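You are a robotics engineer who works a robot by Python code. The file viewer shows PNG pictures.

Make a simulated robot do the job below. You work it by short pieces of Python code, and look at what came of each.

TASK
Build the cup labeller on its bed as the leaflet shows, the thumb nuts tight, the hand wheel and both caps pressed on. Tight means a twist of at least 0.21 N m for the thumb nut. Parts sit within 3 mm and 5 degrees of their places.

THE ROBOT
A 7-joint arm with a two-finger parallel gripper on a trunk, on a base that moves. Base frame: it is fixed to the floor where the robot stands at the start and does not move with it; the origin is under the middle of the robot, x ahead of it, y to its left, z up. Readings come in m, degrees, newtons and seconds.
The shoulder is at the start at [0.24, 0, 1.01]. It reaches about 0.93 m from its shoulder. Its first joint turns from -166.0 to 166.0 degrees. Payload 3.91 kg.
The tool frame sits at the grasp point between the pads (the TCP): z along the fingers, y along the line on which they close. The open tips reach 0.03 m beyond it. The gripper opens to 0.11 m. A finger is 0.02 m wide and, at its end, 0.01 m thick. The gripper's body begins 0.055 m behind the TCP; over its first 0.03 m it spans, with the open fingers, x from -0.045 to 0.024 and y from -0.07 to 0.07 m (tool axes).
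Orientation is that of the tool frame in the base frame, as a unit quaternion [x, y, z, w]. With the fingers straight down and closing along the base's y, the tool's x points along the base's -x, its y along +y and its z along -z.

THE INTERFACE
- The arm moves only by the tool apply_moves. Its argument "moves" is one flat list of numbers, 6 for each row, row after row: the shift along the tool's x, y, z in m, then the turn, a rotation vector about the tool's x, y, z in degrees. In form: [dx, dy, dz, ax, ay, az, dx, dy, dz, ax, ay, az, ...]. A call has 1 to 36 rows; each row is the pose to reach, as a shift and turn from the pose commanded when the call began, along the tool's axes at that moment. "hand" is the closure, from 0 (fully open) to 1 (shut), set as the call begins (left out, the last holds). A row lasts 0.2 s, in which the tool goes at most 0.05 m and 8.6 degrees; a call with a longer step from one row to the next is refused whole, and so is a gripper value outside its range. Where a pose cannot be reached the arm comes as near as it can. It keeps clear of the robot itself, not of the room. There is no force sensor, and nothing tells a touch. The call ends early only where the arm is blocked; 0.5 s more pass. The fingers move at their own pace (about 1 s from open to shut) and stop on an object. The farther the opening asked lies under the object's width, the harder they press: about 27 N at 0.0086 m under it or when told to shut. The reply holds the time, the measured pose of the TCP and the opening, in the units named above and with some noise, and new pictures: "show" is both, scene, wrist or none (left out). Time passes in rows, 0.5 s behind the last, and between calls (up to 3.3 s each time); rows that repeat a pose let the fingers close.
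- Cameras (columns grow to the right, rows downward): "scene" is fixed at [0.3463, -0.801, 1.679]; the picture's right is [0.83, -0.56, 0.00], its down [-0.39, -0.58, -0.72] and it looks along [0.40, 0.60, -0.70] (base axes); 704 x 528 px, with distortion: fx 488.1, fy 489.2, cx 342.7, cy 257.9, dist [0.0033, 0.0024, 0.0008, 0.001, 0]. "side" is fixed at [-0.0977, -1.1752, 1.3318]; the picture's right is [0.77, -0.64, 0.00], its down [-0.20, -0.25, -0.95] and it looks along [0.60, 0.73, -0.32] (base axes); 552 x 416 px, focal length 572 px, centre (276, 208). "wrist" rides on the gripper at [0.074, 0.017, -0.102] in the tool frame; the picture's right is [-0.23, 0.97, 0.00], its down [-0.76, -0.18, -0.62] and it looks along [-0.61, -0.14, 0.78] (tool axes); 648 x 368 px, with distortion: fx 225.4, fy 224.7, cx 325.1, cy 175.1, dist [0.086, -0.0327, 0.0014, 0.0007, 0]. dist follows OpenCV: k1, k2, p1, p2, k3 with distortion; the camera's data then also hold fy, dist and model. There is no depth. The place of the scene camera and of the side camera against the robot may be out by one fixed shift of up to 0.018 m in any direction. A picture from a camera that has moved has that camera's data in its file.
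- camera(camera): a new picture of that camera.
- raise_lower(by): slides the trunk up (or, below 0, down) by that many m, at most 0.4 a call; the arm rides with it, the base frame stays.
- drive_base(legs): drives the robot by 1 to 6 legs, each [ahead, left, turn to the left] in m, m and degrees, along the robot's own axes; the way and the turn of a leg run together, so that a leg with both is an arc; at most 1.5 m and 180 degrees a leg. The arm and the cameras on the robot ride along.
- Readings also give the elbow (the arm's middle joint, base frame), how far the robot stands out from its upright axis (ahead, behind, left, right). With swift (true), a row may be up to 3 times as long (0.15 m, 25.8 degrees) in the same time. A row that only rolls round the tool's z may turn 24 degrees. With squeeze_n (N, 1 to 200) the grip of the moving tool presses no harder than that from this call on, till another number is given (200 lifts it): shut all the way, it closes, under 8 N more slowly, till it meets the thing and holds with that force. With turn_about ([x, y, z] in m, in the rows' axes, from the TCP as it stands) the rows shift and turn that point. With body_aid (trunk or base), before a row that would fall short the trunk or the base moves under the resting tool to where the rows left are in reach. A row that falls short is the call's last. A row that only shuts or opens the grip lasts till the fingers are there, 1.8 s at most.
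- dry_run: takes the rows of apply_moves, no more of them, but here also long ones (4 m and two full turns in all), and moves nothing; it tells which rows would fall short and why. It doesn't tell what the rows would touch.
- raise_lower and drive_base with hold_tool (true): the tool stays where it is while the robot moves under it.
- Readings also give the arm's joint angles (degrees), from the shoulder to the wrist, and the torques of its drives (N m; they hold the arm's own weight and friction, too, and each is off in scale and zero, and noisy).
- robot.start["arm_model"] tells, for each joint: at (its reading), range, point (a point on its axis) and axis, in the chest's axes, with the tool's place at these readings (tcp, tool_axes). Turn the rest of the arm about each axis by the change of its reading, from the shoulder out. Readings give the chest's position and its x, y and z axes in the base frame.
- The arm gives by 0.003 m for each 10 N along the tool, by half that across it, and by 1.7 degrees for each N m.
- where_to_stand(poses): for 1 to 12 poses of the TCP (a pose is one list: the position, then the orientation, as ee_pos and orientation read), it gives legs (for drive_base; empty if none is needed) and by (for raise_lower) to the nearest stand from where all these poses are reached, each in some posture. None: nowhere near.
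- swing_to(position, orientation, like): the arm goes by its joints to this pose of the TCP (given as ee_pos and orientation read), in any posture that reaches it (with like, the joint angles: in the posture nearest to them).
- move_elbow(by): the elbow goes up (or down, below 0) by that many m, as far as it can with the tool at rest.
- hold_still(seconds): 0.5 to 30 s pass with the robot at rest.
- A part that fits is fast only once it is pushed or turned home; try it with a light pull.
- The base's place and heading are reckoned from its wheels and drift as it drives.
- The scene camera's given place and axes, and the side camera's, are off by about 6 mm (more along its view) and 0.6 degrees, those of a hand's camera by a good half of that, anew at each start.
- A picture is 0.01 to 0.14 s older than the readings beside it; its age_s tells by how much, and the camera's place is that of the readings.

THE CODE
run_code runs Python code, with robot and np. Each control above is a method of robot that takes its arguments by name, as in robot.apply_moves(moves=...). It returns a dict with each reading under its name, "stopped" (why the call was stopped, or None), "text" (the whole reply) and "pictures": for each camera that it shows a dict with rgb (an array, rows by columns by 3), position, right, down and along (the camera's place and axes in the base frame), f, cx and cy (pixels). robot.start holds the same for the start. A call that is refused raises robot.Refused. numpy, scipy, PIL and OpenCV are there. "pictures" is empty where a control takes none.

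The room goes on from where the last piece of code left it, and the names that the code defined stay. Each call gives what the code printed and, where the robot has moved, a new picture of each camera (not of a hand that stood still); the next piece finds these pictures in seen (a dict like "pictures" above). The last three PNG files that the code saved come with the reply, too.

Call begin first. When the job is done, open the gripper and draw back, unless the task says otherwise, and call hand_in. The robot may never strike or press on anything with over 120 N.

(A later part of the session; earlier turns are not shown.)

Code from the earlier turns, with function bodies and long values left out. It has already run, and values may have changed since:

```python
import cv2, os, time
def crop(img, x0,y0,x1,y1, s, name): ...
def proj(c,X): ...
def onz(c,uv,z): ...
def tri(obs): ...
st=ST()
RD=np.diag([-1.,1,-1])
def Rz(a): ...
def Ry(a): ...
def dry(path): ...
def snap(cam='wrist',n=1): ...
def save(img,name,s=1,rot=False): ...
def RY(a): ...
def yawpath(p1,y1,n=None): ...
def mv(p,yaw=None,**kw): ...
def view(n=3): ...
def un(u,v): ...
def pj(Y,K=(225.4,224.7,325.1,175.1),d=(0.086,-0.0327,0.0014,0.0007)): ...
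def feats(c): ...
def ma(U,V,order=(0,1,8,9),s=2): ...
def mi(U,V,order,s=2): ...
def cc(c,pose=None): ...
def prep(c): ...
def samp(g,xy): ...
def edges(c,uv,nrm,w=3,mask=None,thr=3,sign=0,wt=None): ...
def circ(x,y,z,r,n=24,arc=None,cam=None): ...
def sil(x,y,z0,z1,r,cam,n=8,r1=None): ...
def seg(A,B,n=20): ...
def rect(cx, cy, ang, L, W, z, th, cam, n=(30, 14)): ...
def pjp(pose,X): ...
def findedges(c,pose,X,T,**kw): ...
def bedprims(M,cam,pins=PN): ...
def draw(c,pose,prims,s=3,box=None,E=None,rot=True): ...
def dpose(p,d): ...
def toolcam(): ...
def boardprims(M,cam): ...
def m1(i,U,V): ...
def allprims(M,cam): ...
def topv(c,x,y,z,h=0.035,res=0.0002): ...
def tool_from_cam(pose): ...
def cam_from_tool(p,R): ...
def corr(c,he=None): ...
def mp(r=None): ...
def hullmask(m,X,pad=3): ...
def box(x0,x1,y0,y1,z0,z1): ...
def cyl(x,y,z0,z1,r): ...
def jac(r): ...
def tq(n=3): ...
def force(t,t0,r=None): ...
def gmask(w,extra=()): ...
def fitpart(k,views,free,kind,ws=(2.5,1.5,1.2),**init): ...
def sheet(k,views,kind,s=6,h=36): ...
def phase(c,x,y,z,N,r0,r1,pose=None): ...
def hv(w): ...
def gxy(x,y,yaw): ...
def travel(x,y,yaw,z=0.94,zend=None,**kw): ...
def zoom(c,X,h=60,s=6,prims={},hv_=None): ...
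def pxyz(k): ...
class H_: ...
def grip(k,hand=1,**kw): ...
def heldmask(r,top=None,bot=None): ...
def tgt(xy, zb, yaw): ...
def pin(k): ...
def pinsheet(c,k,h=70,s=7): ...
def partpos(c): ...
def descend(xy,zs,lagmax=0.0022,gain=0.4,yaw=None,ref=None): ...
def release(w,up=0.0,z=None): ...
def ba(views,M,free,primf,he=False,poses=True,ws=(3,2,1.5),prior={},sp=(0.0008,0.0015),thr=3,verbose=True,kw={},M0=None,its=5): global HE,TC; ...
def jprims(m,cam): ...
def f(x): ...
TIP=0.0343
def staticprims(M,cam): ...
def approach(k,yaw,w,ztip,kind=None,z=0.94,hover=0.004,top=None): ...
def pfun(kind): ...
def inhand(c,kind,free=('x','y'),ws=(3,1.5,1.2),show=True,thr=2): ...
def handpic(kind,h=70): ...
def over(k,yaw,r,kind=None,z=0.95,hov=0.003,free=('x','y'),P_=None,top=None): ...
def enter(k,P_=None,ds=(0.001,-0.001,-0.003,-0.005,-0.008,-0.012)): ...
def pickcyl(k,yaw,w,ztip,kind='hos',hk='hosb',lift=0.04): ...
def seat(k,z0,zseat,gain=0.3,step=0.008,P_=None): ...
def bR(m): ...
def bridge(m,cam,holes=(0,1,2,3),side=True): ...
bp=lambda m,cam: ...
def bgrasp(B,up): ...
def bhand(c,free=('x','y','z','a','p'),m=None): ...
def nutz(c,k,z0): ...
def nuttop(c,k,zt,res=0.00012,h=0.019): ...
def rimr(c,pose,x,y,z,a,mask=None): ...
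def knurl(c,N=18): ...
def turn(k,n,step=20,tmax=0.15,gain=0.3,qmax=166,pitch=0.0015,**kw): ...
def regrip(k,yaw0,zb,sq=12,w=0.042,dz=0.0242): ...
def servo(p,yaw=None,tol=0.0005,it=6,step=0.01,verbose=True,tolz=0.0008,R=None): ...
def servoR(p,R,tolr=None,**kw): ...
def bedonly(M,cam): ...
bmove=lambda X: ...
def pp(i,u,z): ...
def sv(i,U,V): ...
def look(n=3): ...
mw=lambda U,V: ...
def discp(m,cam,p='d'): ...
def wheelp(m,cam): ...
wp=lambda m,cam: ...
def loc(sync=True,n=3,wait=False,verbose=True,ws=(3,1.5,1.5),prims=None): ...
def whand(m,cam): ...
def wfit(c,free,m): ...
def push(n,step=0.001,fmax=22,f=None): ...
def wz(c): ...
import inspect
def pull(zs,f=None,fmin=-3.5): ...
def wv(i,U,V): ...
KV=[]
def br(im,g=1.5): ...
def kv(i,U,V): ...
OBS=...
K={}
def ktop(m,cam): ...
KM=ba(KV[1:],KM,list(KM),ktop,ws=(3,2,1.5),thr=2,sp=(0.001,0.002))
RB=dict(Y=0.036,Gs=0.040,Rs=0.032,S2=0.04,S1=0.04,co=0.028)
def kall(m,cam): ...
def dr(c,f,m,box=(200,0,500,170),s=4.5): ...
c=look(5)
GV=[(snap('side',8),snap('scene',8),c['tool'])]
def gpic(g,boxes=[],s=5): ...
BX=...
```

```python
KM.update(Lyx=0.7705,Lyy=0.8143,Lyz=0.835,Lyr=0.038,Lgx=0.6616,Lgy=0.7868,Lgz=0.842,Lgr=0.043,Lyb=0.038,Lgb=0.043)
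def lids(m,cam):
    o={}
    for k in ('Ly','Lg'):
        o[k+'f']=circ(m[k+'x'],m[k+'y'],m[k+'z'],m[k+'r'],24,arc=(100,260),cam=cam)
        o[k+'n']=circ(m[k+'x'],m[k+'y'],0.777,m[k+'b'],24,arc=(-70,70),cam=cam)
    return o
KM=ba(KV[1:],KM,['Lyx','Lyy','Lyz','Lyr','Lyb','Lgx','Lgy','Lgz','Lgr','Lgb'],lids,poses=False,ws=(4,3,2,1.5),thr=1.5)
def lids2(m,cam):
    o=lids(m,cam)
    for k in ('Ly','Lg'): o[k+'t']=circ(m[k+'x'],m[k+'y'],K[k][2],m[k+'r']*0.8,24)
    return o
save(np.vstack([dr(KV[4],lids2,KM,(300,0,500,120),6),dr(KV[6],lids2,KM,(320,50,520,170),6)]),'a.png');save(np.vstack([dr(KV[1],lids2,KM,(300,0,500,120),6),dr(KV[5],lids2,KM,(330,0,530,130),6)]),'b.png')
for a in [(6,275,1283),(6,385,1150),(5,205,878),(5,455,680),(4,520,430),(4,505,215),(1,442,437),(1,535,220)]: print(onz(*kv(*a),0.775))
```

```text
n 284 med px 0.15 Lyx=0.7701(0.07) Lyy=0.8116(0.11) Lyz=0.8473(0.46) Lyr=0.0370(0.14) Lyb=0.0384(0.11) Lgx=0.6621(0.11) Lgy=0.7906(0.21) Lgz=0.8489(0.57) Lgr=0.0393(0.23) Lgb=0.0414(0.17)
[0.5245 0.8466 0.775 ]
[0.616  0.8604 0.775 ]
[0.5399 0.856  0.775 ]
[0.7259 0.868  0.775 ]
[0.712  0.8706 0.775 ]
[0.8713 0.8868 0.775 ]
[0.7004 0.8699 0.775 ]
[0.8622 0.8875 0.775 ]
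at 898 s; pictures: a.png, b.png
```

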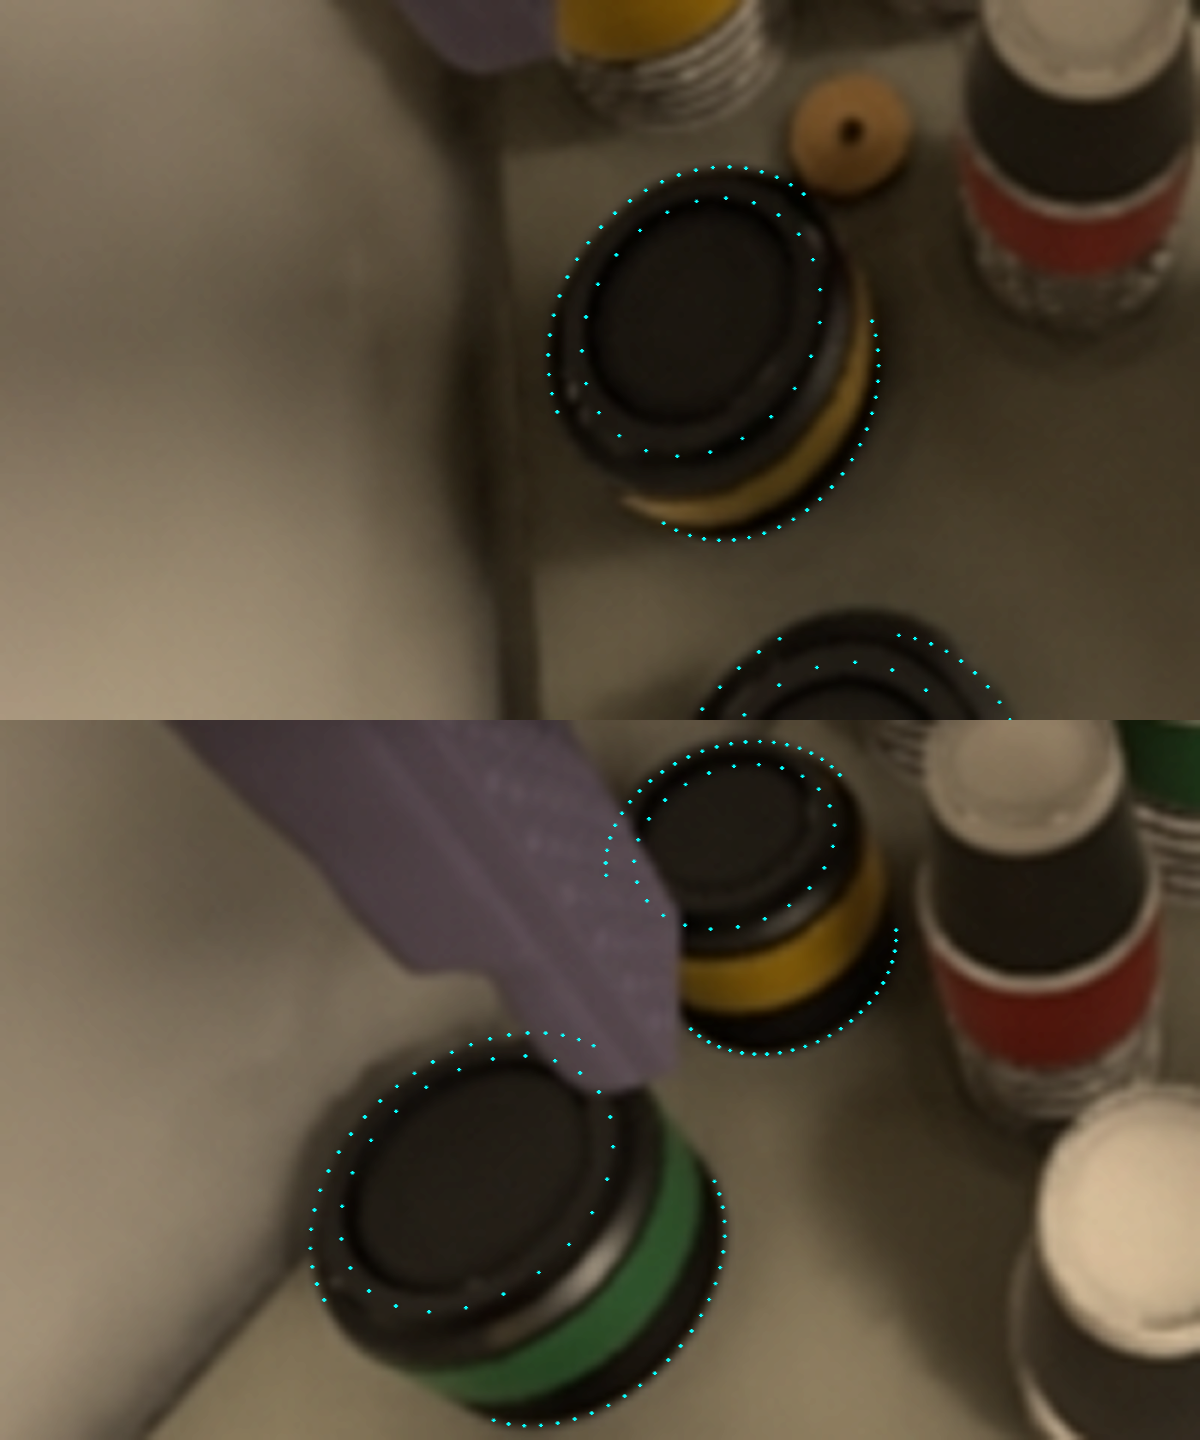

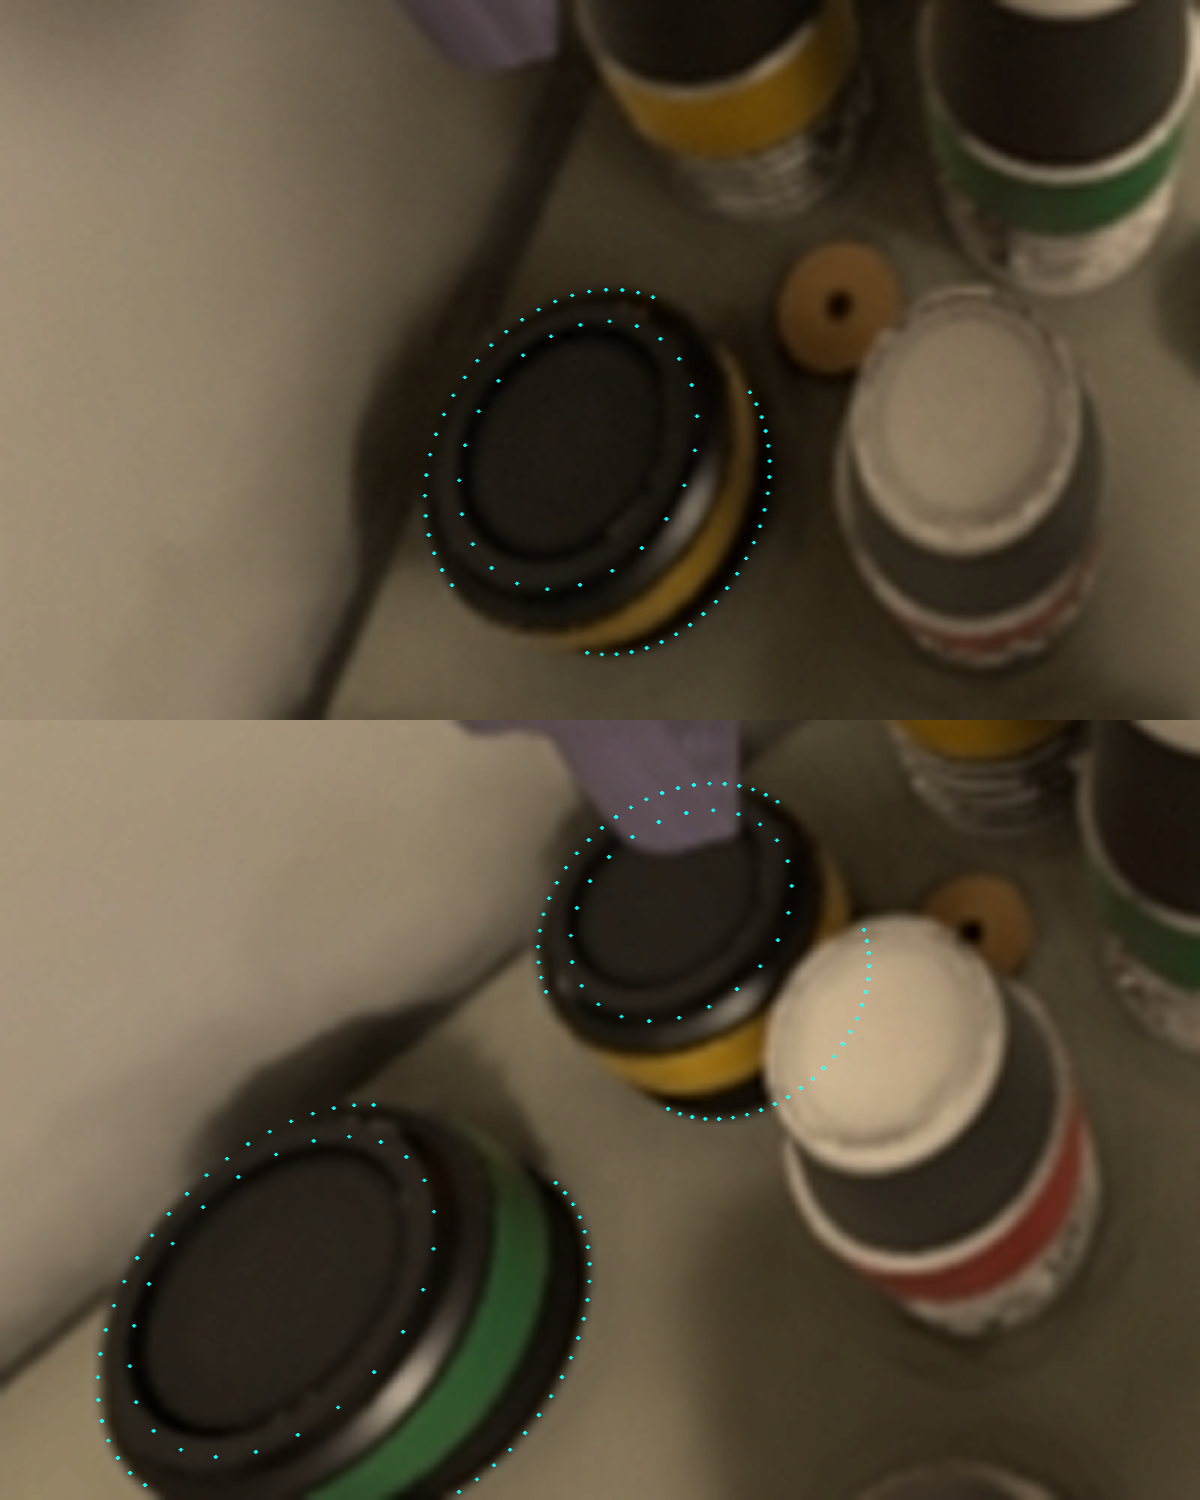

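```python
OB_=dict(Y=(0.882,0.822,0.036,0.875,0.026,0.958),Gs=(0.893,0.720,0.040,0.885,0.029,0.974),Rs=(0.7905,0.709,0.032,0.865,0.023,0.939),
 Ly=(0.7701,0.8116,0.038,0.845,0.033,0.853),Lg=(0.662,0.789,0.042,0.85,0.037,0.858),S2=(0.728,0.631,0.037,0.83,0.027,0.913),S1=(0.824,0.489,0.037,0.83,0.027,0.912),co=(0.8663,0.6163,0.028,0.78,0.022,0.832),cup=(0.90,0.327,0.04,0.85,0.04,0.856))
def bpts(x0,x1,y0,y1,z0,z1,d=0.005):
    ax=[np.linspace(a,b,max(2,int(np.ceil(abs(b-a)/d))+1)) for a,b in ((x0,x1),(y0,y1),(z0,z1))]
    X=np.stack(np.meshgrid(*ax,indexing='ij'),-1);m=np.ones(X.shape[:3],bool);m[1:-1,1:-1,1:-1]=False;return X[m]
def gcloud(w):
    o={}
    for s in (1,-1):
        y=s*w/2;o['f%d'%s]=np.vstack([bpts(-0.01,0.011,y,y+s*0.010,0.014,0.0343),bpts(-0.01,0.012,y,y+s*0.016,-0.055,0.014)])
    o['body']=bpts(-0.024,0.024,-0.062,0.062,-0.097,-0.055,0.007);o['motor']=bpts(-0.045,-0.024,-0.028,0.028,-0.092,-0.058,0.007)
    o['cam']=bpts(0.066,0.102,-0.002,0.04,-0.135,-0.093,0.009);o['wrist']=np.vstack([circ(0,0,z,0.04 if z>-0.165 else 0.058,24)[0] for z in np.arange(-0.097,-0.25,-0.012)])
    return o
def sd_rev(X,o):
    x,y,r0,z0,r1,z1=o;d=np.hypot(X[:,0]-x,X[:,1]-y)-np.interp(X[:,2],[z0,z1],[r0,r1]);h=X[:,2]-z1
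    return np.where(h>0,np.hypot(np.maximum(d,0),h),np.maximum(d,h))
def clear(p,R,w,skip=(),gc=None,detail=False,obs=None):
    gc=gc or gcloud(w);out={}
    for n,X in gc.items():
        X=X@R.T+p
        for k,o in (obs or OB_).items():
            if k not in skip: out[n,k]=sd_rev(X,o).min()
        out[n,'wall']=((0.868+0.108*(X[:,0]-0.70))-X[:,1]).min()
    if detail: return [(k,round(v*1e3,1)) for k,v in sorted(out.items(),key=lambda a:a[1])[:5]]
    return min(out.values())
def RT(yaw,th): return Rz(yaw)@Ry(-th)@RD
def wpose(yaw,th,df=0,dl=0,z=0.7765,xy=(0.8314,0.7726)):
    R=RT(yaw,th);low=np.array([0.010 if th>0 else -0.010,0,0.0343]);f=np.array([np.cos(np.radians(yaw)),np.sin(np.radians(yaw)),0]);l=np.array([-f[1],f[0],0])
    return np.array([*xy,z])+f*df+l*dl-R@low,R
print(RT(0,20)[:,2])
gc=gcloud(0.043);gc={'all':np.vstack(list(gc.values()))}
for skip in [('Rs',),('Rs','Ly'),('Rs','Gs'),('Gs','Y'),('Rs','Gs','Y'),('Gs',)]:
    best=[]
    for yaw in range(-180,180,6):
        for th in (0.01,6,12,18,24,30):
            df=-0.010 if th<8 else -0.006
            for d in (df,df-0.004 if th<8 else df-0.002):
                best.append((clear(*wpose(yaw,th,d),0,skip,gc),yaw,th,d))
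    b=max(best);print(skip,np.round(b,4),clear(*wpose(*b[1:]),0.043,skip,detail=True))
```

```text
[ 0.342   0.     -0.9397]
('Rs',) [  0.0002 -12.      18.      -0.006 ] [(('f1', 'Ly'), np.float64(0.2)), (('f1', 'Y'), np.float64(1.9)), (('motor', 'Y'), np.float64(2.3)), (('body', 'Ly'), np.float64(4.1)), (('body', 'Y'), np.float64(4.6))]
('Rs', 'Ly') [ 0.0094 12.     18.     -0.008 ] [(('motor', 'Gs'), np.float64(9.4)), (('motor', 'Y'), np.float64(9.8)), (('f-1', 'Gs'), np.float64(10.4)), (('cam', 'Lg'), np.float64(11.1)), (('body', 'Gs'), np.float64(12.6))]
('Rs', 'Gs') [ 0.0059 96.     30.     -0.008 ] [(('f1', 'Ly'), np.float64(5.9)), (('f-1', 'Y'), np.float64(6.0)), (('cam', 'co'), np.float64(8.7)), (('motor', 'Y'), np.float64(22.4)), (('body', 'Y'), np.float64(31.0))]
('Gs', 'Y') [   0.013 -180.      30.      -0.008] [(('f1', 'Rs'), np.float64(13.0)), (('f-1', 'Ly'), np.float64(14.5)), (('motor', 'Rs'), np.float64(29.6)), (('body', 'Rs'), np.float64(32.8)), (('f1', 'Ly'), np.float64(41.8))]
('Rs', 'Gs', 'Y') [  0.0279 150.      30.      -0.008 ] [(('f-1', 'Ly'), np.float64(27.9)), (('f1', 'Ly'), np.float64(29.9)), (('body', 'co'), np.float64(51.1)), (('motor', 'Ly'), np.float64(55.6)), (('cam', 'co'), np.float64(62.4))]
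('Gs',) [  -0.0044 -168.        0.01     -0.014 ] [(('wrist', 'Y'), np.float64(-4.4)), (('body', 'Y'), np.float64(-4.1)), (('motor', 'Rs'), np.float64(-3.1)), (('body', 'Rs'), np.float64(1.4)), (('cam', 'Y'), np.float64(4.7))]
at 898 s; pictures: none, as the robot has not moved
```

```python
gc0=gcloud(0.0);gc0={'all':np.vstack(list(gc0.values()))}
for skip in [('Rs',),('Gs',)]:
    best=[]
    for yaw in range(-180,180,6):
        if skip==('Rs',) and not -30<yaw<70: continue
        for th in (6,12,18,24,30):
            for df in (-0.010,-0.005,0):
                for dl in (-0.006,0,0.006):
                    best.append((clear(*wpose(yaw,th,df,dl,z=0.783),0,skip,gc0),yaw,th,df,dl))
    best.sort(reverse=True)
    for b in best[:6]: print(skip,np.round(b,4),clear(*wpose(*b[1:],z=0.783),0.0,skip,detail=True))
# picking the lid stack / red / green stacks from above
for k,w,zt in (('Ly',0.088,0.83),('Rs',0.07,0.905),('Gs',0.085,0.94)):
    o=OB_[k];b=max((clear(np.array([o[0],o[1],zt+TIP]),RY(y),w,(k,'Rs')),y) for y in range(-90,130,10));print(k,b,clear(np.array([o[0],o[1],zt+TIP]),RY(b[1]),w,(k,'Rs'),detail=True))
```

```text
('Rs',) [ 0.007 12.    18.    -0.01  -0.006] [(('motor', 'Gs'), np.float64(7.0)), (('f1', 'Ly'), np.float64(7.5)), (('body', 'Ly'), np.float64(10.6)), (('motor', 'Y'), np.float64(14.2)), (('body', 'Gs'), np.float64(14.7))]
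('Rs',) [ 0.007  0.    18.    -0.005 -0.006] [(('f1', 'Ly'), np.float64(7.0)), (('motor', 'Gs'), np.float64(7.0)), (('motor', 'Y'), np.float64(7.5)), (('body', 'Ly'), np.float64(10.6)), (('body', 'Y'), np.float64(15.3))]
('Rs',) [ 0.0062 -6.     18.     -0.005  -0.006 ] [(('f1', 'Ly'), np.float64(6.2)), (('motor', 'Y'), np.float64(7.3)), (('motor', 'Gs'), np.float64(9.8)), (('body', 'Y'), np.float64(9.9)), (('body', 'Ly'), np.float64(10.6))]
('Rs',) [ 0.0059 24.     24.     -0.005   0.    ] [(('body', 'Ly'), np.float64(5.9)), (('body', 'Gs'), np.float64(6.5)), (('f1', 'Ly'), np.float64(7.1)), (('cam', 'Lg'), np.float64(8.4)), (('motor', 'Gs'), np.float64(13.2))]
('Rs',) [ 0.0059 24.     24.     -0.01    0.    ] [(('body', 'Ly'), np.float64(5.9)), (('f1', 'Ly'), np.float64(6.6)), (('cam', 'Lg'), np.float64(7.9)), (('body', 'Gs'), np.float64(11.4)), (('motor', 'Gs'), np.float64(16.0))]
('Rs',) [ 0.0059 24.     24.     -0.01   -0.006 ] [(('body', 'Ly'), np.float64(5.9)), (('body', 'Gs'), np.float64(10.4)), (('motor', 'Gs'), np.float64(11.2)), (('f1', 'Ly'), np.float64(12.6)), (('cam', 'Lg'), np.float64(13.5))]
('Gs',) [-0.0004 36.      6.     -0.01    0.006 ] [(('wrist', 'Rs'), np.float64(-0.4)), (('motor', 'Y'), np.float64(-0.3)), (('cam', 'Rs'), np.float64(5.3)), (('body', 'Rs'), np.float64(5.9)), (('f1', 'Ly'), np.float64(8.4))]
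('Gs',) [-0.0018 30.      6.     -0.01    0.006 ] [(('motor', 'Y'), np.float64(-1.8)), (('wrist', 'Rs'), np.float64(1.6)), (('body', 'Rs'), np.float64(2.6)), (('f1', 'Ly'), np.float64(7.1)), (('cam', 'Rs'), np.float64(13.1))]
('Gs',) [-0.0024 30.      6.     -0.01    0.    ] [(('wrist', 'Rs'), np.float64(-2.4)), (('motor', 'Y'), np.float64(-1.7)), (('body', 'Rs'), np.float64(2.6)), (('cam', 'Rs'), np.float64(7.4)), (('f1', 'Ly'), np.float64(12.8))]
('Gs',) [-0.0026 42.      6.     -0.01    0.006 ] [(('cam', 'Rs'), np.float64(-2.6)), (('wrist', 'Rs'), np.float64(-1.0)), (('motor', 'Y'), np.float64(0.4)), (('body', 'Rs'), np.float64(8.4)), (('f1', 'Ly'), np.float64(10.0))]
('Gs',) [-0.0029 30.     12.      0.      0.006 ] [(('wrist', 'Rs'), np.float64(-2.9)), (('motor', 'Y'), np.float64(-0.8)), (('body', 'Rs'), np.float64(-0.5)), (('f1', 'Ly'), np.float64(8.6)), (('cam', 'Rs'), np.float64(12.9))]
('Gs',) [-0.003 36.     6.    -0.01   0.   ] [(('wrist', 'Rs'), np.float64(-3.0)), (('cam', 'Rs'), np.float64(-0.5)), (('motor', 'Y'), np.float64(-0.3)), (('body', 'Rs'), np.float64(5.9)), (('f1', 'Ly'), np.float64(14.3))]
Ly (np.float64(0.005970799999999943), 120) [(('wrist', 'wall'), np.float64(6.0)), (('f1', 'Lg'), np.float64(9.3)), (('motor', 'wall'), np.float64(11.2)), (('body', 'Y'), np.float64(15.5)), (('body', 'wall'), np.float64(16.7))]
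Rs (np.float64(0.03708614073893693), 10) [(('motor', 'Gs'), np.float64(37.1)), (('f-1', 'S2'), np.float64(39.5)), (('body', 'Gs'), np.float64(53.8)), (('f1', 'Ly'), np.float64(58.4)), (('f-1', 'Gs'), np.float64(59.5))]
Gs (np.float64(0.07082276499910242), 100) [(('f-1', 'Y'), np.float64(70.8)), (('f1', 'Y'), np.float64(76.6)), (('motor', 'Y'), np.float64(80.6)), (('body', 'Y'), np.float64(88.5)), (('wrist', 'wall'), np.float64(110.6))]
at 898 s; pictures: none, as the robot has not moved
```

```python
gcw=gcloud(0.11);gcw={'all':np.vstack(list(gcw.values()))}
WA=np.array([0.8314,0.7726])
def hpose(yaw,th,s,dy,dx,z):
    # finger s (+1: tool +y) has its pad face dy beyond the washer centre, shifted dx along tool x
    R=RT(yaw,th);q=np.array([0.010*np.sign(th) if abs(th)>1 else 0,s*0.055,0.0343]);R0=RY(yaw)
    return np.array([*WA,z])+R0@np.array([dx,s*dy,0])-R@q,R
for name,dy,z in (('hook',0.0205,0.777),('press',-0.010,0.783)):
  for skip in [('Rs',),('Gs',),()]:
    best=[]
    for yaw in range(-180,180,8):
        for s in (1,-1):
            for th in (-8,0,8):
                for dx in ((-0.008,0,0.008) if name=='hook' else (0,)):
                    best.append((clear(*hpose(yaw,th,s,dy,dx,z),0,skip,gcw),yaw,th,s,dx))
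    best.sort(reverse=True)
    for b in best[:3]: print(name,skip,np.round(b,4),[(k,float(v)) for k,v in clear(*hpose(b[1],b[2],b[3],dy,b[4],z),0.11,skip,detail=True)])
```

```text
hook ('Rs',) [  0.0019 108.      -8.      -1.       0.008 ] [(('body', 'Y'), 1.9), (('f-1', 'Gs'), 2.0), (('f-1', 'Y'), 2.0), (('body', 'Gs'), 2.5), (('motor', 'Ly'), 10.5)]
hook ('Rs',) [  0.0012 -76.       8.       1.      -0.008 ] [(('body', 'Y'), 1.2), (('f1', 'Gs'), 1.6), (('body', 'Gs'), 1.6), (('f1', 'Y'), 2.2), (('cam', 'wall'), 2.6)]
hook ('Rs',) [  0.0009 -68.       0.       1.      -0.008 ] [(('f1', 'Y'), 0.9), (('body', 'Gs'), 1.1), (('body', 'Y'), 3.4), (('motor', 'Gs'), 7.8), (('wrist', 'Gs'), 11.3)]
hook ('Gs',) [   0.0003 -140.        0.       -1.        0.008 ] [(('f-1', 'Ly'), 0.3), (('wrist', 'Y'), 2.2), (('body', 'Y'), 2.5), (('motor', 'Rs'), 3.8), (('cam', 'Y'), 5.5)]
hook ('Gs',) [  -0.    -148.       0.      -1.       0.008] [(('motor', 'Rs'), -0.0), (('body', 'Y'), 1.1), (('f-1', 'Ly'), 3.3), (('wrist', 'Y'), 7.1), (('wrist', 'Rs'), 9.7)]
hook ('Gs',) [  -0.    -140.      -8.      -1.       0.008] [(('motor', 'Rs'), -0.0), (('f-1', 'Ly'), 0.9), (('body', 'Y'), 5.3), (('wrist', 'Rs'), 5.6), (('cam', 'Y'), 6.8)]
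hook () [-0.005 20.     8.    -1.     0.008] [(('motor', 'Y'), -5.0), (('body', 'Rs'), -0.4), (('f1', 'Ly'), 2.7), (('f1', 'wall'), 4.4), (('f-1', 'Gs'), 6.0)]
hook () [-0.0068 28.      8.     -1.      0.008 ] [(('f1', 'Ly'), -6.8), (('motor', 'Y'), -1.6), (('body', 'Rs'), 0.4), (('f-1', 'Gs'), 4.0), (('f1', 'wall'), 7.7)]
hook () [-0.0073 28.      0.     -1.      0.008 ] [(('f1', 'Ly'), -7.3), (('motor', 'Y'), -5.1), (('body', 'Rs'), 3.4), (('wrist', 'Y'), 5.5), (('f-1', 'Gs'), 7.7)]
press ('Rs',) [  0.0199 116.       0.      -1.       0.    ] [(('body', 'Ly'), 19.9), (('f-1', 'Ly'), 21.0), (('body', 'Gs'), 21.4), (('motor', 'Ly'), 22.3), (('cam', 'S2'), 22.7)]
press ('Rs',) [  0.0195 -60.       0.       1.       0.    ] [(('f1', 'Ly'), 19.5), (('body', 'Gs'), 20.4), (('body', 'Ly'), 20.7), (('body', 'S2'), 25.7), (('cam', 'wall'), 25.9)]
press ('Rs',) [  0.0187 124.       0.      -1.       0.    ] [(('f1', 'S2'), 18.7), (('body', 'Gs'), 19.4), (('body', 'S2'), 20.1), (('body', 'Ly'), 21.6), (('f-1', 'Ly'), 21.7)]
press ('Gs',) [   0.0122 -124.       -8.       -1.        0.    ] [(('body', 'Y'), 12.2), (('f-1', 'Y'), 12.6), (('motor', 'Rs'), 13.7), (('body', 'Rs'), 17.1), (('cam', 'Y'), 18.3)]
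press ('Gs',) [ 0.0094 60.      0.     -1.      0.    ] [(('f1', 'Ly'), 9.4), (('wrist', 'wall'), 13.0), (('body', 'Y'), 13.3), (('body', 'wall'), 14.7), (('motor', 'wall'), 17.9)]
press ('Gs',) [ 0.0094 60.      8.     -1.      0.    ] [(('f1', 'Ly'), 9.4), (('f1', 'wall'), 15.1), (('f-1', 'Y'), 15.9), (('body', 'Y'), 15.9), (('body', 'Ly'), 16.5)]
press () [ 0.0094 60.      0.     -1.      0.    ] [(('f1', 'Ly'), 9.4), (('wrist', 'wall'), 13.0), (('body', 'Y'), 13.3), (('body', 'wall'), 14.7), (('motor', 'wall'), 17.9)]
press () [ 0.0094 60.      8.     -1.      0.    ] [(('f1', 'Ly'), 9.4), (('f1', 'wall'), 15.1), (('f-1', 'Y'), 15.9), (('body', 'Y'), 15.9), (('body', 'Ly'), 16.5)]
press () [ 0.0041 68.      8.     -1.      0.    ] [(('f1', 'Lg'), 4.1), (('f1', 'Ly'), 10.6), (('body', 'Lg'), 12.7), (('body', 'Rs'), 15.8), (('f-1', 'Y'), 16.8)]
at 898 s; pictures: none, as the robot has not moved
```

```python
BEDV=[c]
mv([0.70,0.05,1.10],-20,quiet=True);mv([0.74,0.45,1.10],0,quiet=True)
RS0=np.array([0.7905,0.709])
mv([*gxy(*RS0,0),1.03],0,hand=hv(0.08));st.mask=gmask(st.r['width']);c=look(5);KV.append(c)
def kcheck(c,name='a.png',box=(180,0,500,200),s=4): save(br(draw(c,c['pose'],{**kall(KM,c['pose'][0]),**lids(KM,c['pose'][0])},s,box=box),1.3),name)
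kcheck(c);print(c['tool'][0])
for z in (1.03,0.99,0.96,0.93): print(clear(np.array([*RS0,z]),RY(0),0.08,(),detail=True)[:3])
```

```text
t 905.4 p [0.793  0.7064 1.0279] err mm [ 0.9 -2.2 -2.1] deg [ 0.   0.2 -0.1] w 0.0808 q [-3.9, 105.1, -90.1, 89.1, -74.7, 90.2, -87.5] 
[0.7936 0.7083 1.0299]
[(('f1', 'Rs'), np.float64(59.2)), (('f-1', 'Rs'), np.float64(59.2)), (('f1', 'Gs'), np.float64(71.3))]
[(('f1', 'Rs'), np.float64(23.9)), (('f-1', 'Rs'), np.float64(23.9)), (('f-1', 'S2'), np.float64(53.1))]
[(('f1', 'Rs'), np.float64(15.4)), (('f-1', 'Rs'), np.float64(15.4)), (('f-1', 'S2'), np.float64(34.1))]
[(('f1', 'Rs'), np.float64(11.8)), (('f-1', 'Rs'), np.float64(11.8)), (('f-1', 'S2'), np.float64(28.2))]
at 906 s; pictures: scene, wrist, side, a.png
```

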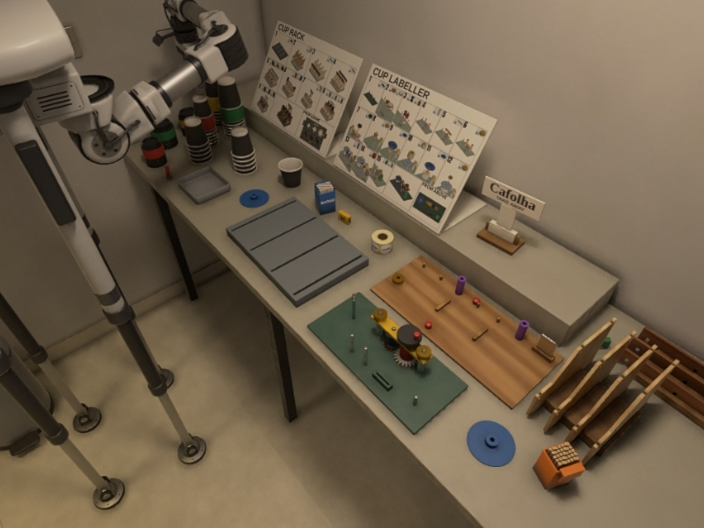

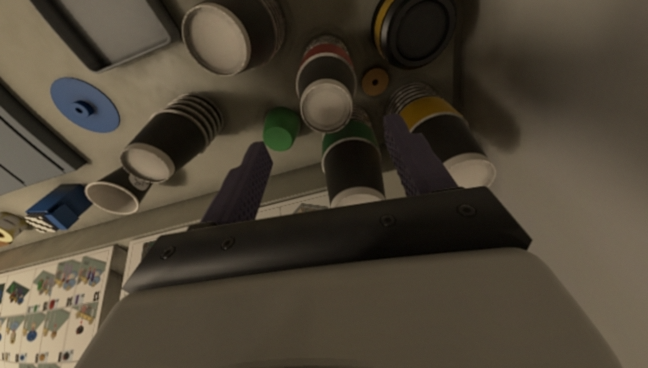

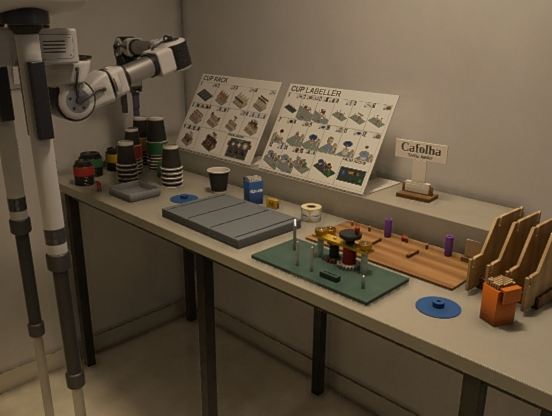

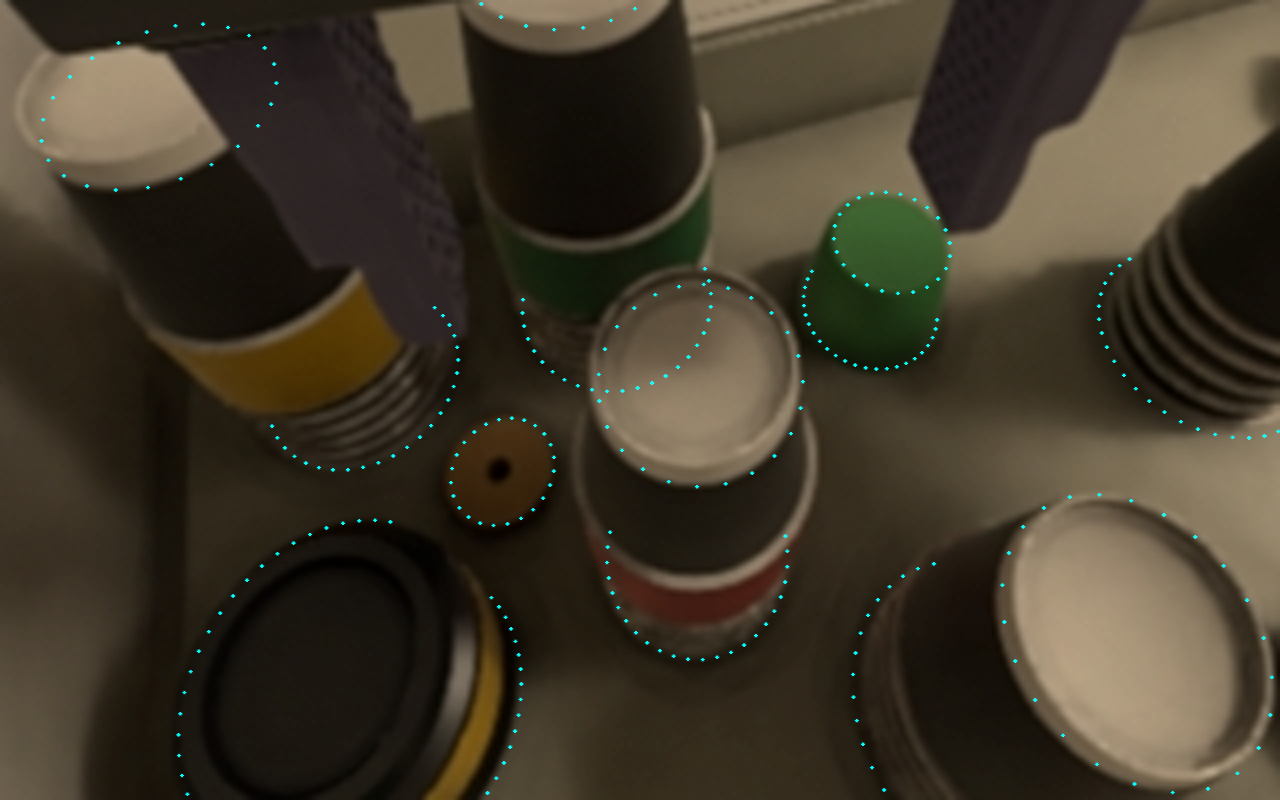

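```python
def goto(p,yaw=None,step=0.012,tol=0.001,it=3,**kw):
    # move, and correct by the arm's own readings
    p=np.array(p,float)
    for i in range(it):
        mv(p,yaw,quiet=True,step=step,hold=1,**kw);kw={};c=look(3);e=c['tool'][0]-p
        if np.abs(e).max()<tol or np.abs(e).max()>0.006: break
        if i<it-1: st.p=p+e*(0.8 if i==0 else 0.5)
    print('goto',c['tool'][0],'err',np.round(e*1e3,1));st.c=c;return c
c=goto([*gxy(*RS0,0),0.975]);c=goto([*gxy(*RS0,0),0.93]);R0c=c;st.t0=np.array(st.r['joint torques'])
mv(st.p,hand=1,hold=7,quiet=True,squeeze_n=10);c1=look(5);print('w',st.r['width'],c1['tool'][0]);RSgrip=c1['tool'][0].copy()
mv(st.p+[0,0,0.006],step=0.003,hold=1);c2=look(5);print(force(st.r['joint torques'],st.t0)[:3],c2['tool'][0])
save(np.vstack([br(x['rgb'][:200,150:500][::-1,::-1],1.6) for x in (R0c,c1,c2)]),'a.png',2.5)
crop(br(snap('scene',6)['rgb']),170,60,260,170,10,'b.png')
```

```text
goto [0.792  0.7084 0.975 ] err [-0.2 -0.2 -0. ]
goto [0.7924 0.7093 0.9297] err [ 0.3  0.7 -0.3]
w 0.0607 [0.7924 0.7099 0.9297]
t 916.7 p [0.7917 0.7086 0.935 ] err mm [-0.4 -0.  -1. ] deg [0.  0.2 0. ] w 0.0597 q [-4.3, 98.4, -96.7, 91.4, -81.5, 83.1, -85.9] 
[-1.1303 -0.4343 -5.4822] [0.7922 0.7095 0.9339]
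at 917 s; pictures: scene, wrist, side, a.png, b.png
```

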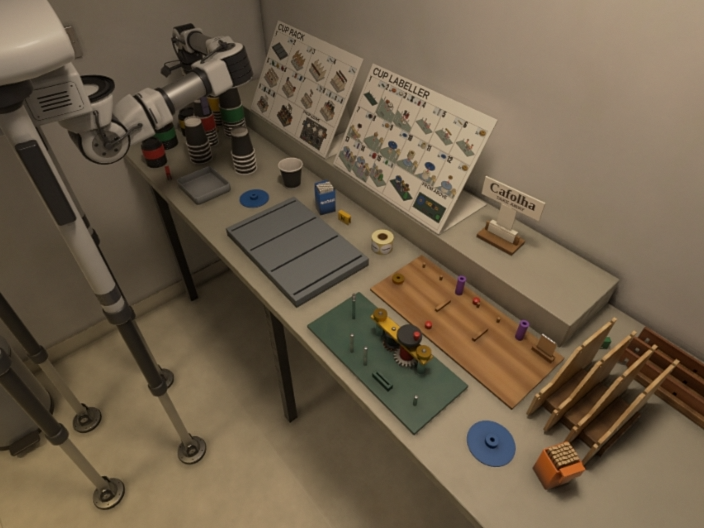

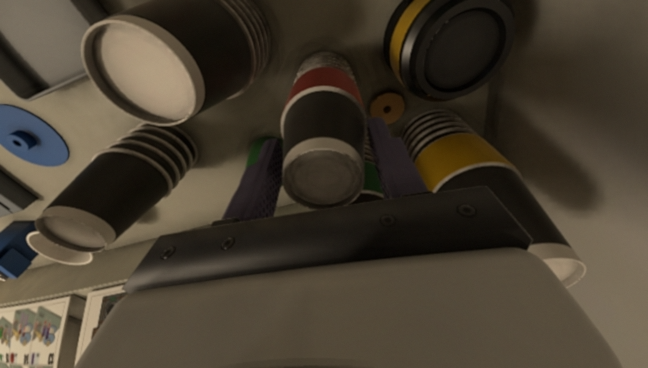

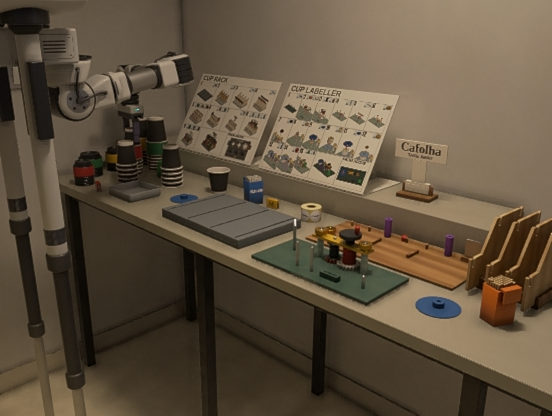

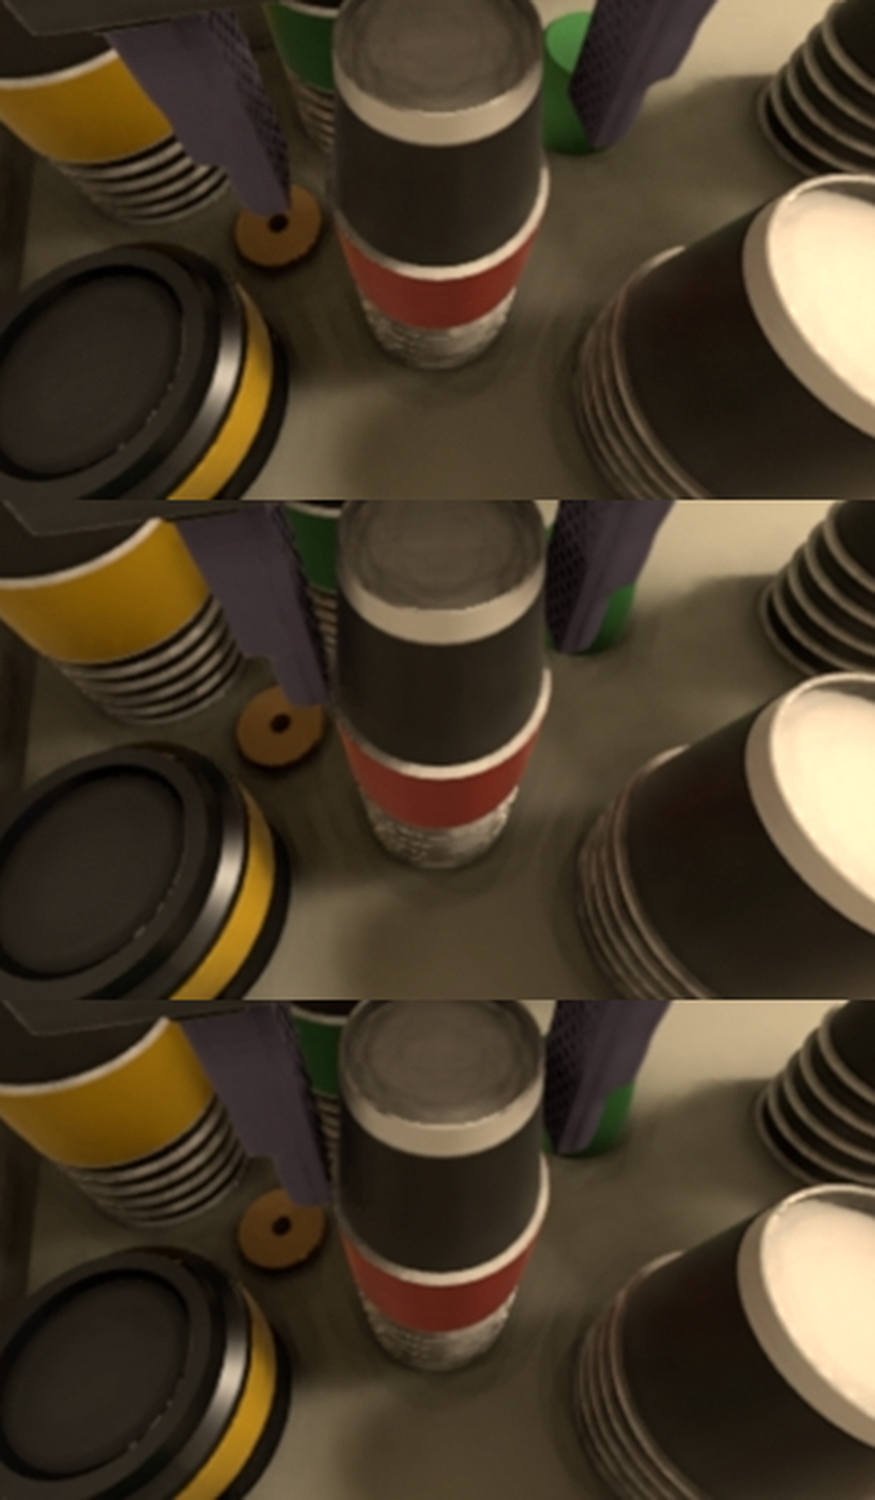

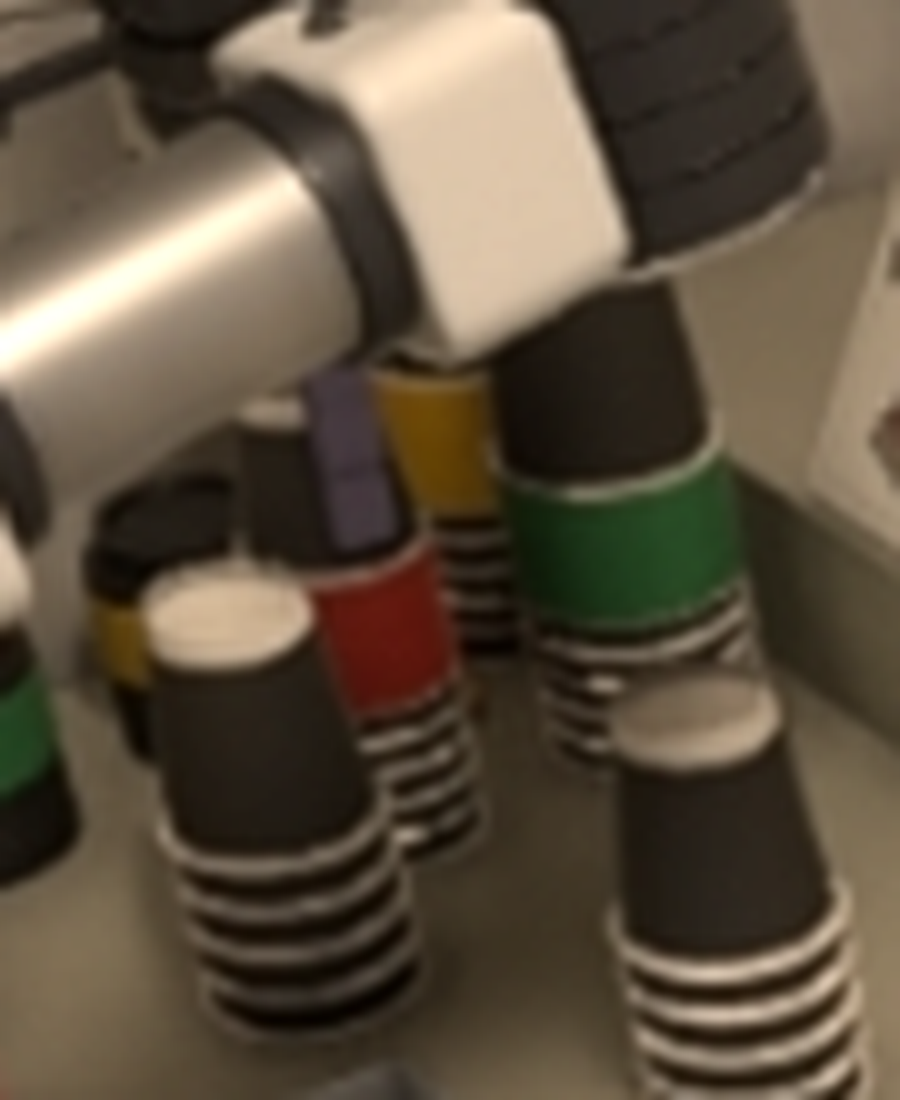

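```python
def shift(a,b,box):
    x0,y0,x1,y1=box;g=lambda im:cv2.GaussianBlur(im.astype(np.float32).mean(2),(0,0),0.8)
    A=g(a['rgb'])[y0:y1,x0:x1];Bf=g(b['rgb']);Wm=np.array([[1,0,x0],[0,1,y0]],np.float32)
    try: _,Wm=cv2.findTransformECC(A,Bf,Wm,cv2.MOTION_TRANSLATION,(3,60,1e-6),None,1)
    except Exception as e: return None
    return np.round(Wm[:,2]-[x0,y0],2)
BXS=dict(top=(290,125,360,165),low=(290,50,355,100),S2=(75,40,205,128),wash=(387,88,410,125),Y=(420,115,480,180))
def rep(a,b): print({k:shift(a,b,v) for k,v in BXS.items()},np.round((b['tool'][0]-a['tool'][0])*1e3,1))
rep(R0c,c1);rep(c1,c2)
p0=st.p.copy();t0=np.array(st.r['joint torques'])
for d in (-0.001,-0.002,0):
    mv(p0+[0,d,0],quiet=True,hold=1);c3=look(5);print(d,force(st.r['joint torques'],t0)[:3].round(1),st.r['width'],st.r['joint torques']);rep(c2,c3)
```

```text
{'top': array([-1.17,  0.38]), 'low': array([-0.93,  0.29]), 'S2': array([-1.32,  0.51]), 'wash': array([-0.96, -0.24]), 'Y': array([-2.22,  0.54])} [-0.   0.6  0. ]
{'top': array([-0.72, -4.75]), 'low': array([ 0.7 , -2.42]), 'S2': array([ 5.45, -4.27]), 'wash': array([-0.6, -0.9]), 'Y': array([-0.77, -2.22])} [-0.2 -0.4  4.1]
-0.001 [-0.3  3.   0. ] 0.0597 [1.42, 19.43, 9.29, -1.53, -0.31, 0.58, -0.13]
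{'top': array([ 0.09, -0.04]), 'low': array([-0.02, -0.03]), 'S2': array([-0.01,  0.02]), 'wash': array([-0., -0.]), 'Y': array([ 0.  , -0.06])} [-0.  -0.1 -0. ]
-0.002 [1.2 6.5 1.8] 0.0597 [2.17, 18.36, 8.08, -0.78, 0.04, 1.04, -0.1]
{'top': array([ 0.72, -0.18]), 'low': array([-0.3 , -0.16]), 'S2': array([-0.45,  0.48]), 'wash': array([-0.77, -0.44]), 'Y': array([-0.61, -0.85])} [ 0.1 -0.2  1.2]
0 [-0.2  3.9  2. ] 0.0597 [1.79, 18.74, 8.47, -1.38, -0.33, 0.57, -0.09]
{'top': array([ 0.63, -0.31]), 'low': array([-0.22, -0.13]), 'S2': array([-0.34,  0.39]), 'wash': array([-0.68, -0.31]), 'Y': array([-0.54, -0.74])} [ 0.1 -0.3  1.2]
at 921 s; pictures: scene, wrist, side
```

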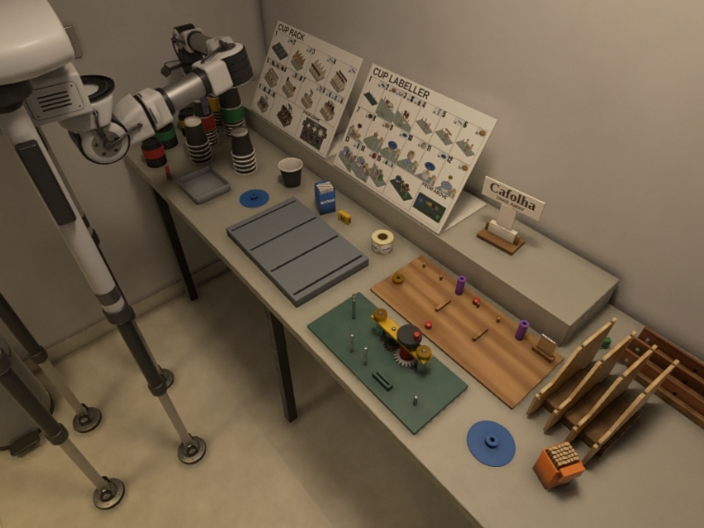

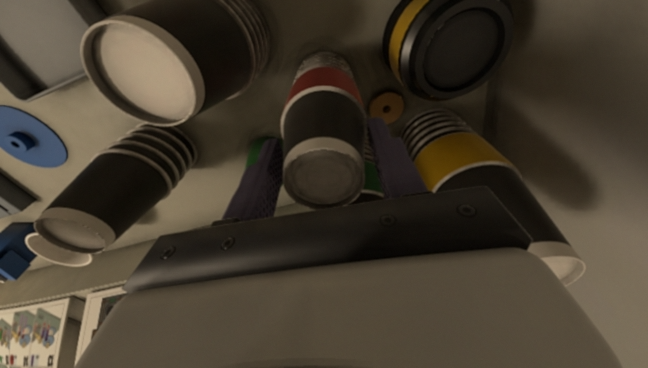

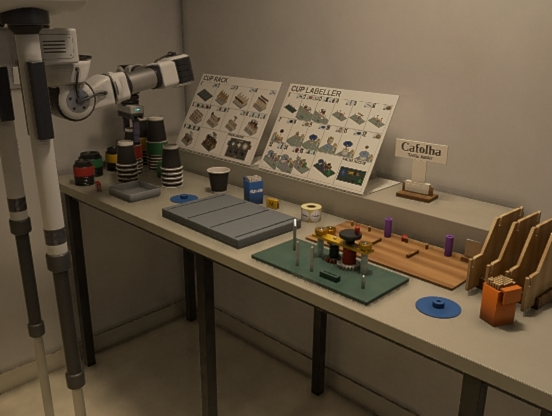

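```python
for i in range(3):
    mv(st.p+[0,0,0.002],quiet=True,hold=1);c4=look(5);print(st.p[2].round(4),force(st.r['joint torques'],st.t0)[:3].round(1),st.r['width']);rep(c3,c4)
```

```text
0.938 [ 0.2  2.6 -5.4] 0.0588
{'top': array([ 0.1 , -1.06]), 'low': array([-0.03, -0.58]), 'S2': array([ 1.41, -0.53]), 'wash': array([-0.47, -0.62]), 'Y': array([-0.48, -1.06])} [-0.3 -0.   0.1]
0.94 [ 0.5  3.3 -5.5] 0.058
{'top': array([-0.02, -3.26]), 'low': array([ 0.22, -1.85]), 'S2': array([ 3.87, -2.26]), 'wash': array([-0.96, -1.61]), 'Y': array([-0.99, -2.66])} [-1.1  1.   3. ]
0.942 [ 1.6  4.8 -5.4] 0.0575
{'top': array([-0.4 , -4.97]), 'low': array([ 0.65, -2.73]), 'S2': array([ 6.76, -3.95]), 'wash': array([-0.66, -2.14]), 'Y': array([-0.98, -3.7 ])} [0.4 0.9 4.7]
at 926 s; pictures: scene, wrist, side
```

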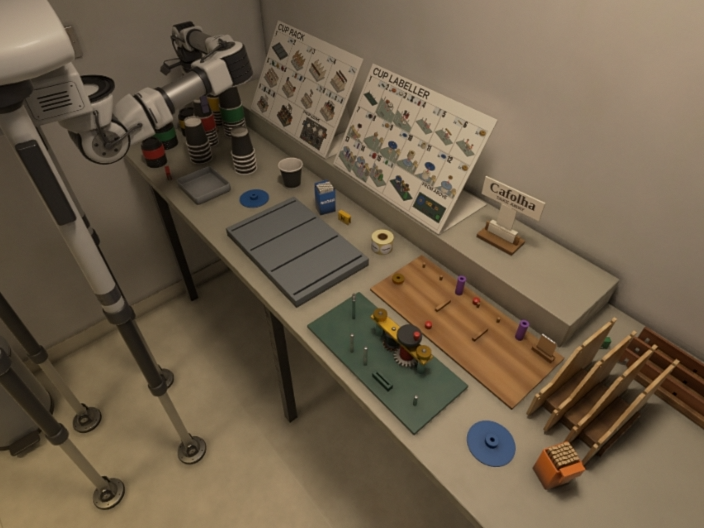

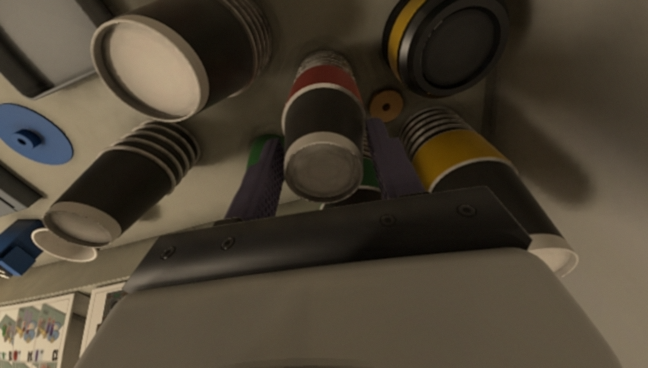

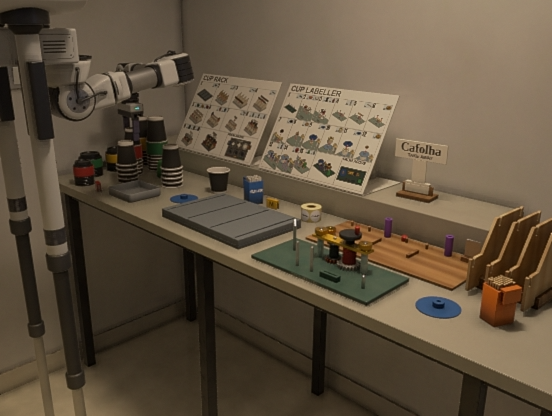

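```python
mv(st.p,hand=hv(0.066),hold=3,quiet=True);print(st.r['width'])
p0=st.p.copy();mv(p0+[0,-0.001,0],quiet=True,hold=1);c5=look(5);t0=np.array(st.r['joint torques'])
BXS['top']=(292,120,356,160)
for d in (-0.0025,-0.004,-0.0055,-0.007,-0.008):
    mv(p0+[0,d,0],quiet=True,hold=1);c6=look(5);F=force(st.r['joint torques'],t0);print(d,F[:3].round(1),st.r['width']);rep(c5,c6)
    if F[1]>7: break
mv(p0,quiet=True,hold=1);c7=look(5);rep(c5,c7)
save(np.vstack([br(x['rgb'][:210,150:500][::-1,::-1],1.6) for x in (c5,c6)]),'a.png',3)
```

```text
0.0663
-0.0025 [-0.1  0.1 -0.2] 0.0663
{'top': array([1.73, 0.57]), 'low': array([1.31, 0.54]), 'S2': array([1.99, 0.45]), 'wash': array([0.71, 0.21]), 'Y': array([0.67, 0.39])} [-0.7 -1.7 -1.1]
-0.004 [-0.1  0.2  0. ] 0.0663
{'top': array([ 4.18, -1.3 ]), 'low': array([ 3.02, -0.76]), 'S2': array([ 5.1 , -1.07]), 'wash': array([ 1.73, -0.54]), 'Y': array([ 1.55, -0.53])} [-1.  -2.5 -0.2]
-0.0055 [-0.5  3.1 -0.1] 0.0667
{'top': array([ 5.48, -1.54]), 'low': array([ 3.86, -0.95]), 'S2': array([ 5.98, -1.34]), 'wash': array([ 2.08, -0.62]), 'Y': array([ 2.17, -0.59])} [ 0.4 -4.  -0.1]
-0.007 [ 1.1  5.9 -0.5] 0.0673
{'top': array([ 6.46, -1.5 ]), 'low': array([ 4.05, -0.93]), 'S2': array([ 6.02, -0.76]), 'wash': array([ 1.78, -0.76]), 'Y': array([ 2.43, -1.08])} [-0.3 -4.7  1.2]
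-0.008 [ 2.8  8.3 -0.5] 0.0676
{'top': array([ 7.18, -1.41]), 'low': array([ 4.23, -0.9 ]), 'S2': array([ 5.91, -0.2 ]), 'wash': array([ 1.67, -1.1 ]), 'Y': array([ 2.51, -1.49])} [-0.5 -5.   1.1]
{'top': array([-3.47,  1.42]), 'low': array([-2.52,  1.4 ]), 'S2': array([-2.07,  1.28]), 'wash': array([-2.01,  0.92]), 'Y': array([-2.12,  0.45])} [0.1 1.9 0.1]
at 934 s; pictures: scene, wrist, side, a.png
```

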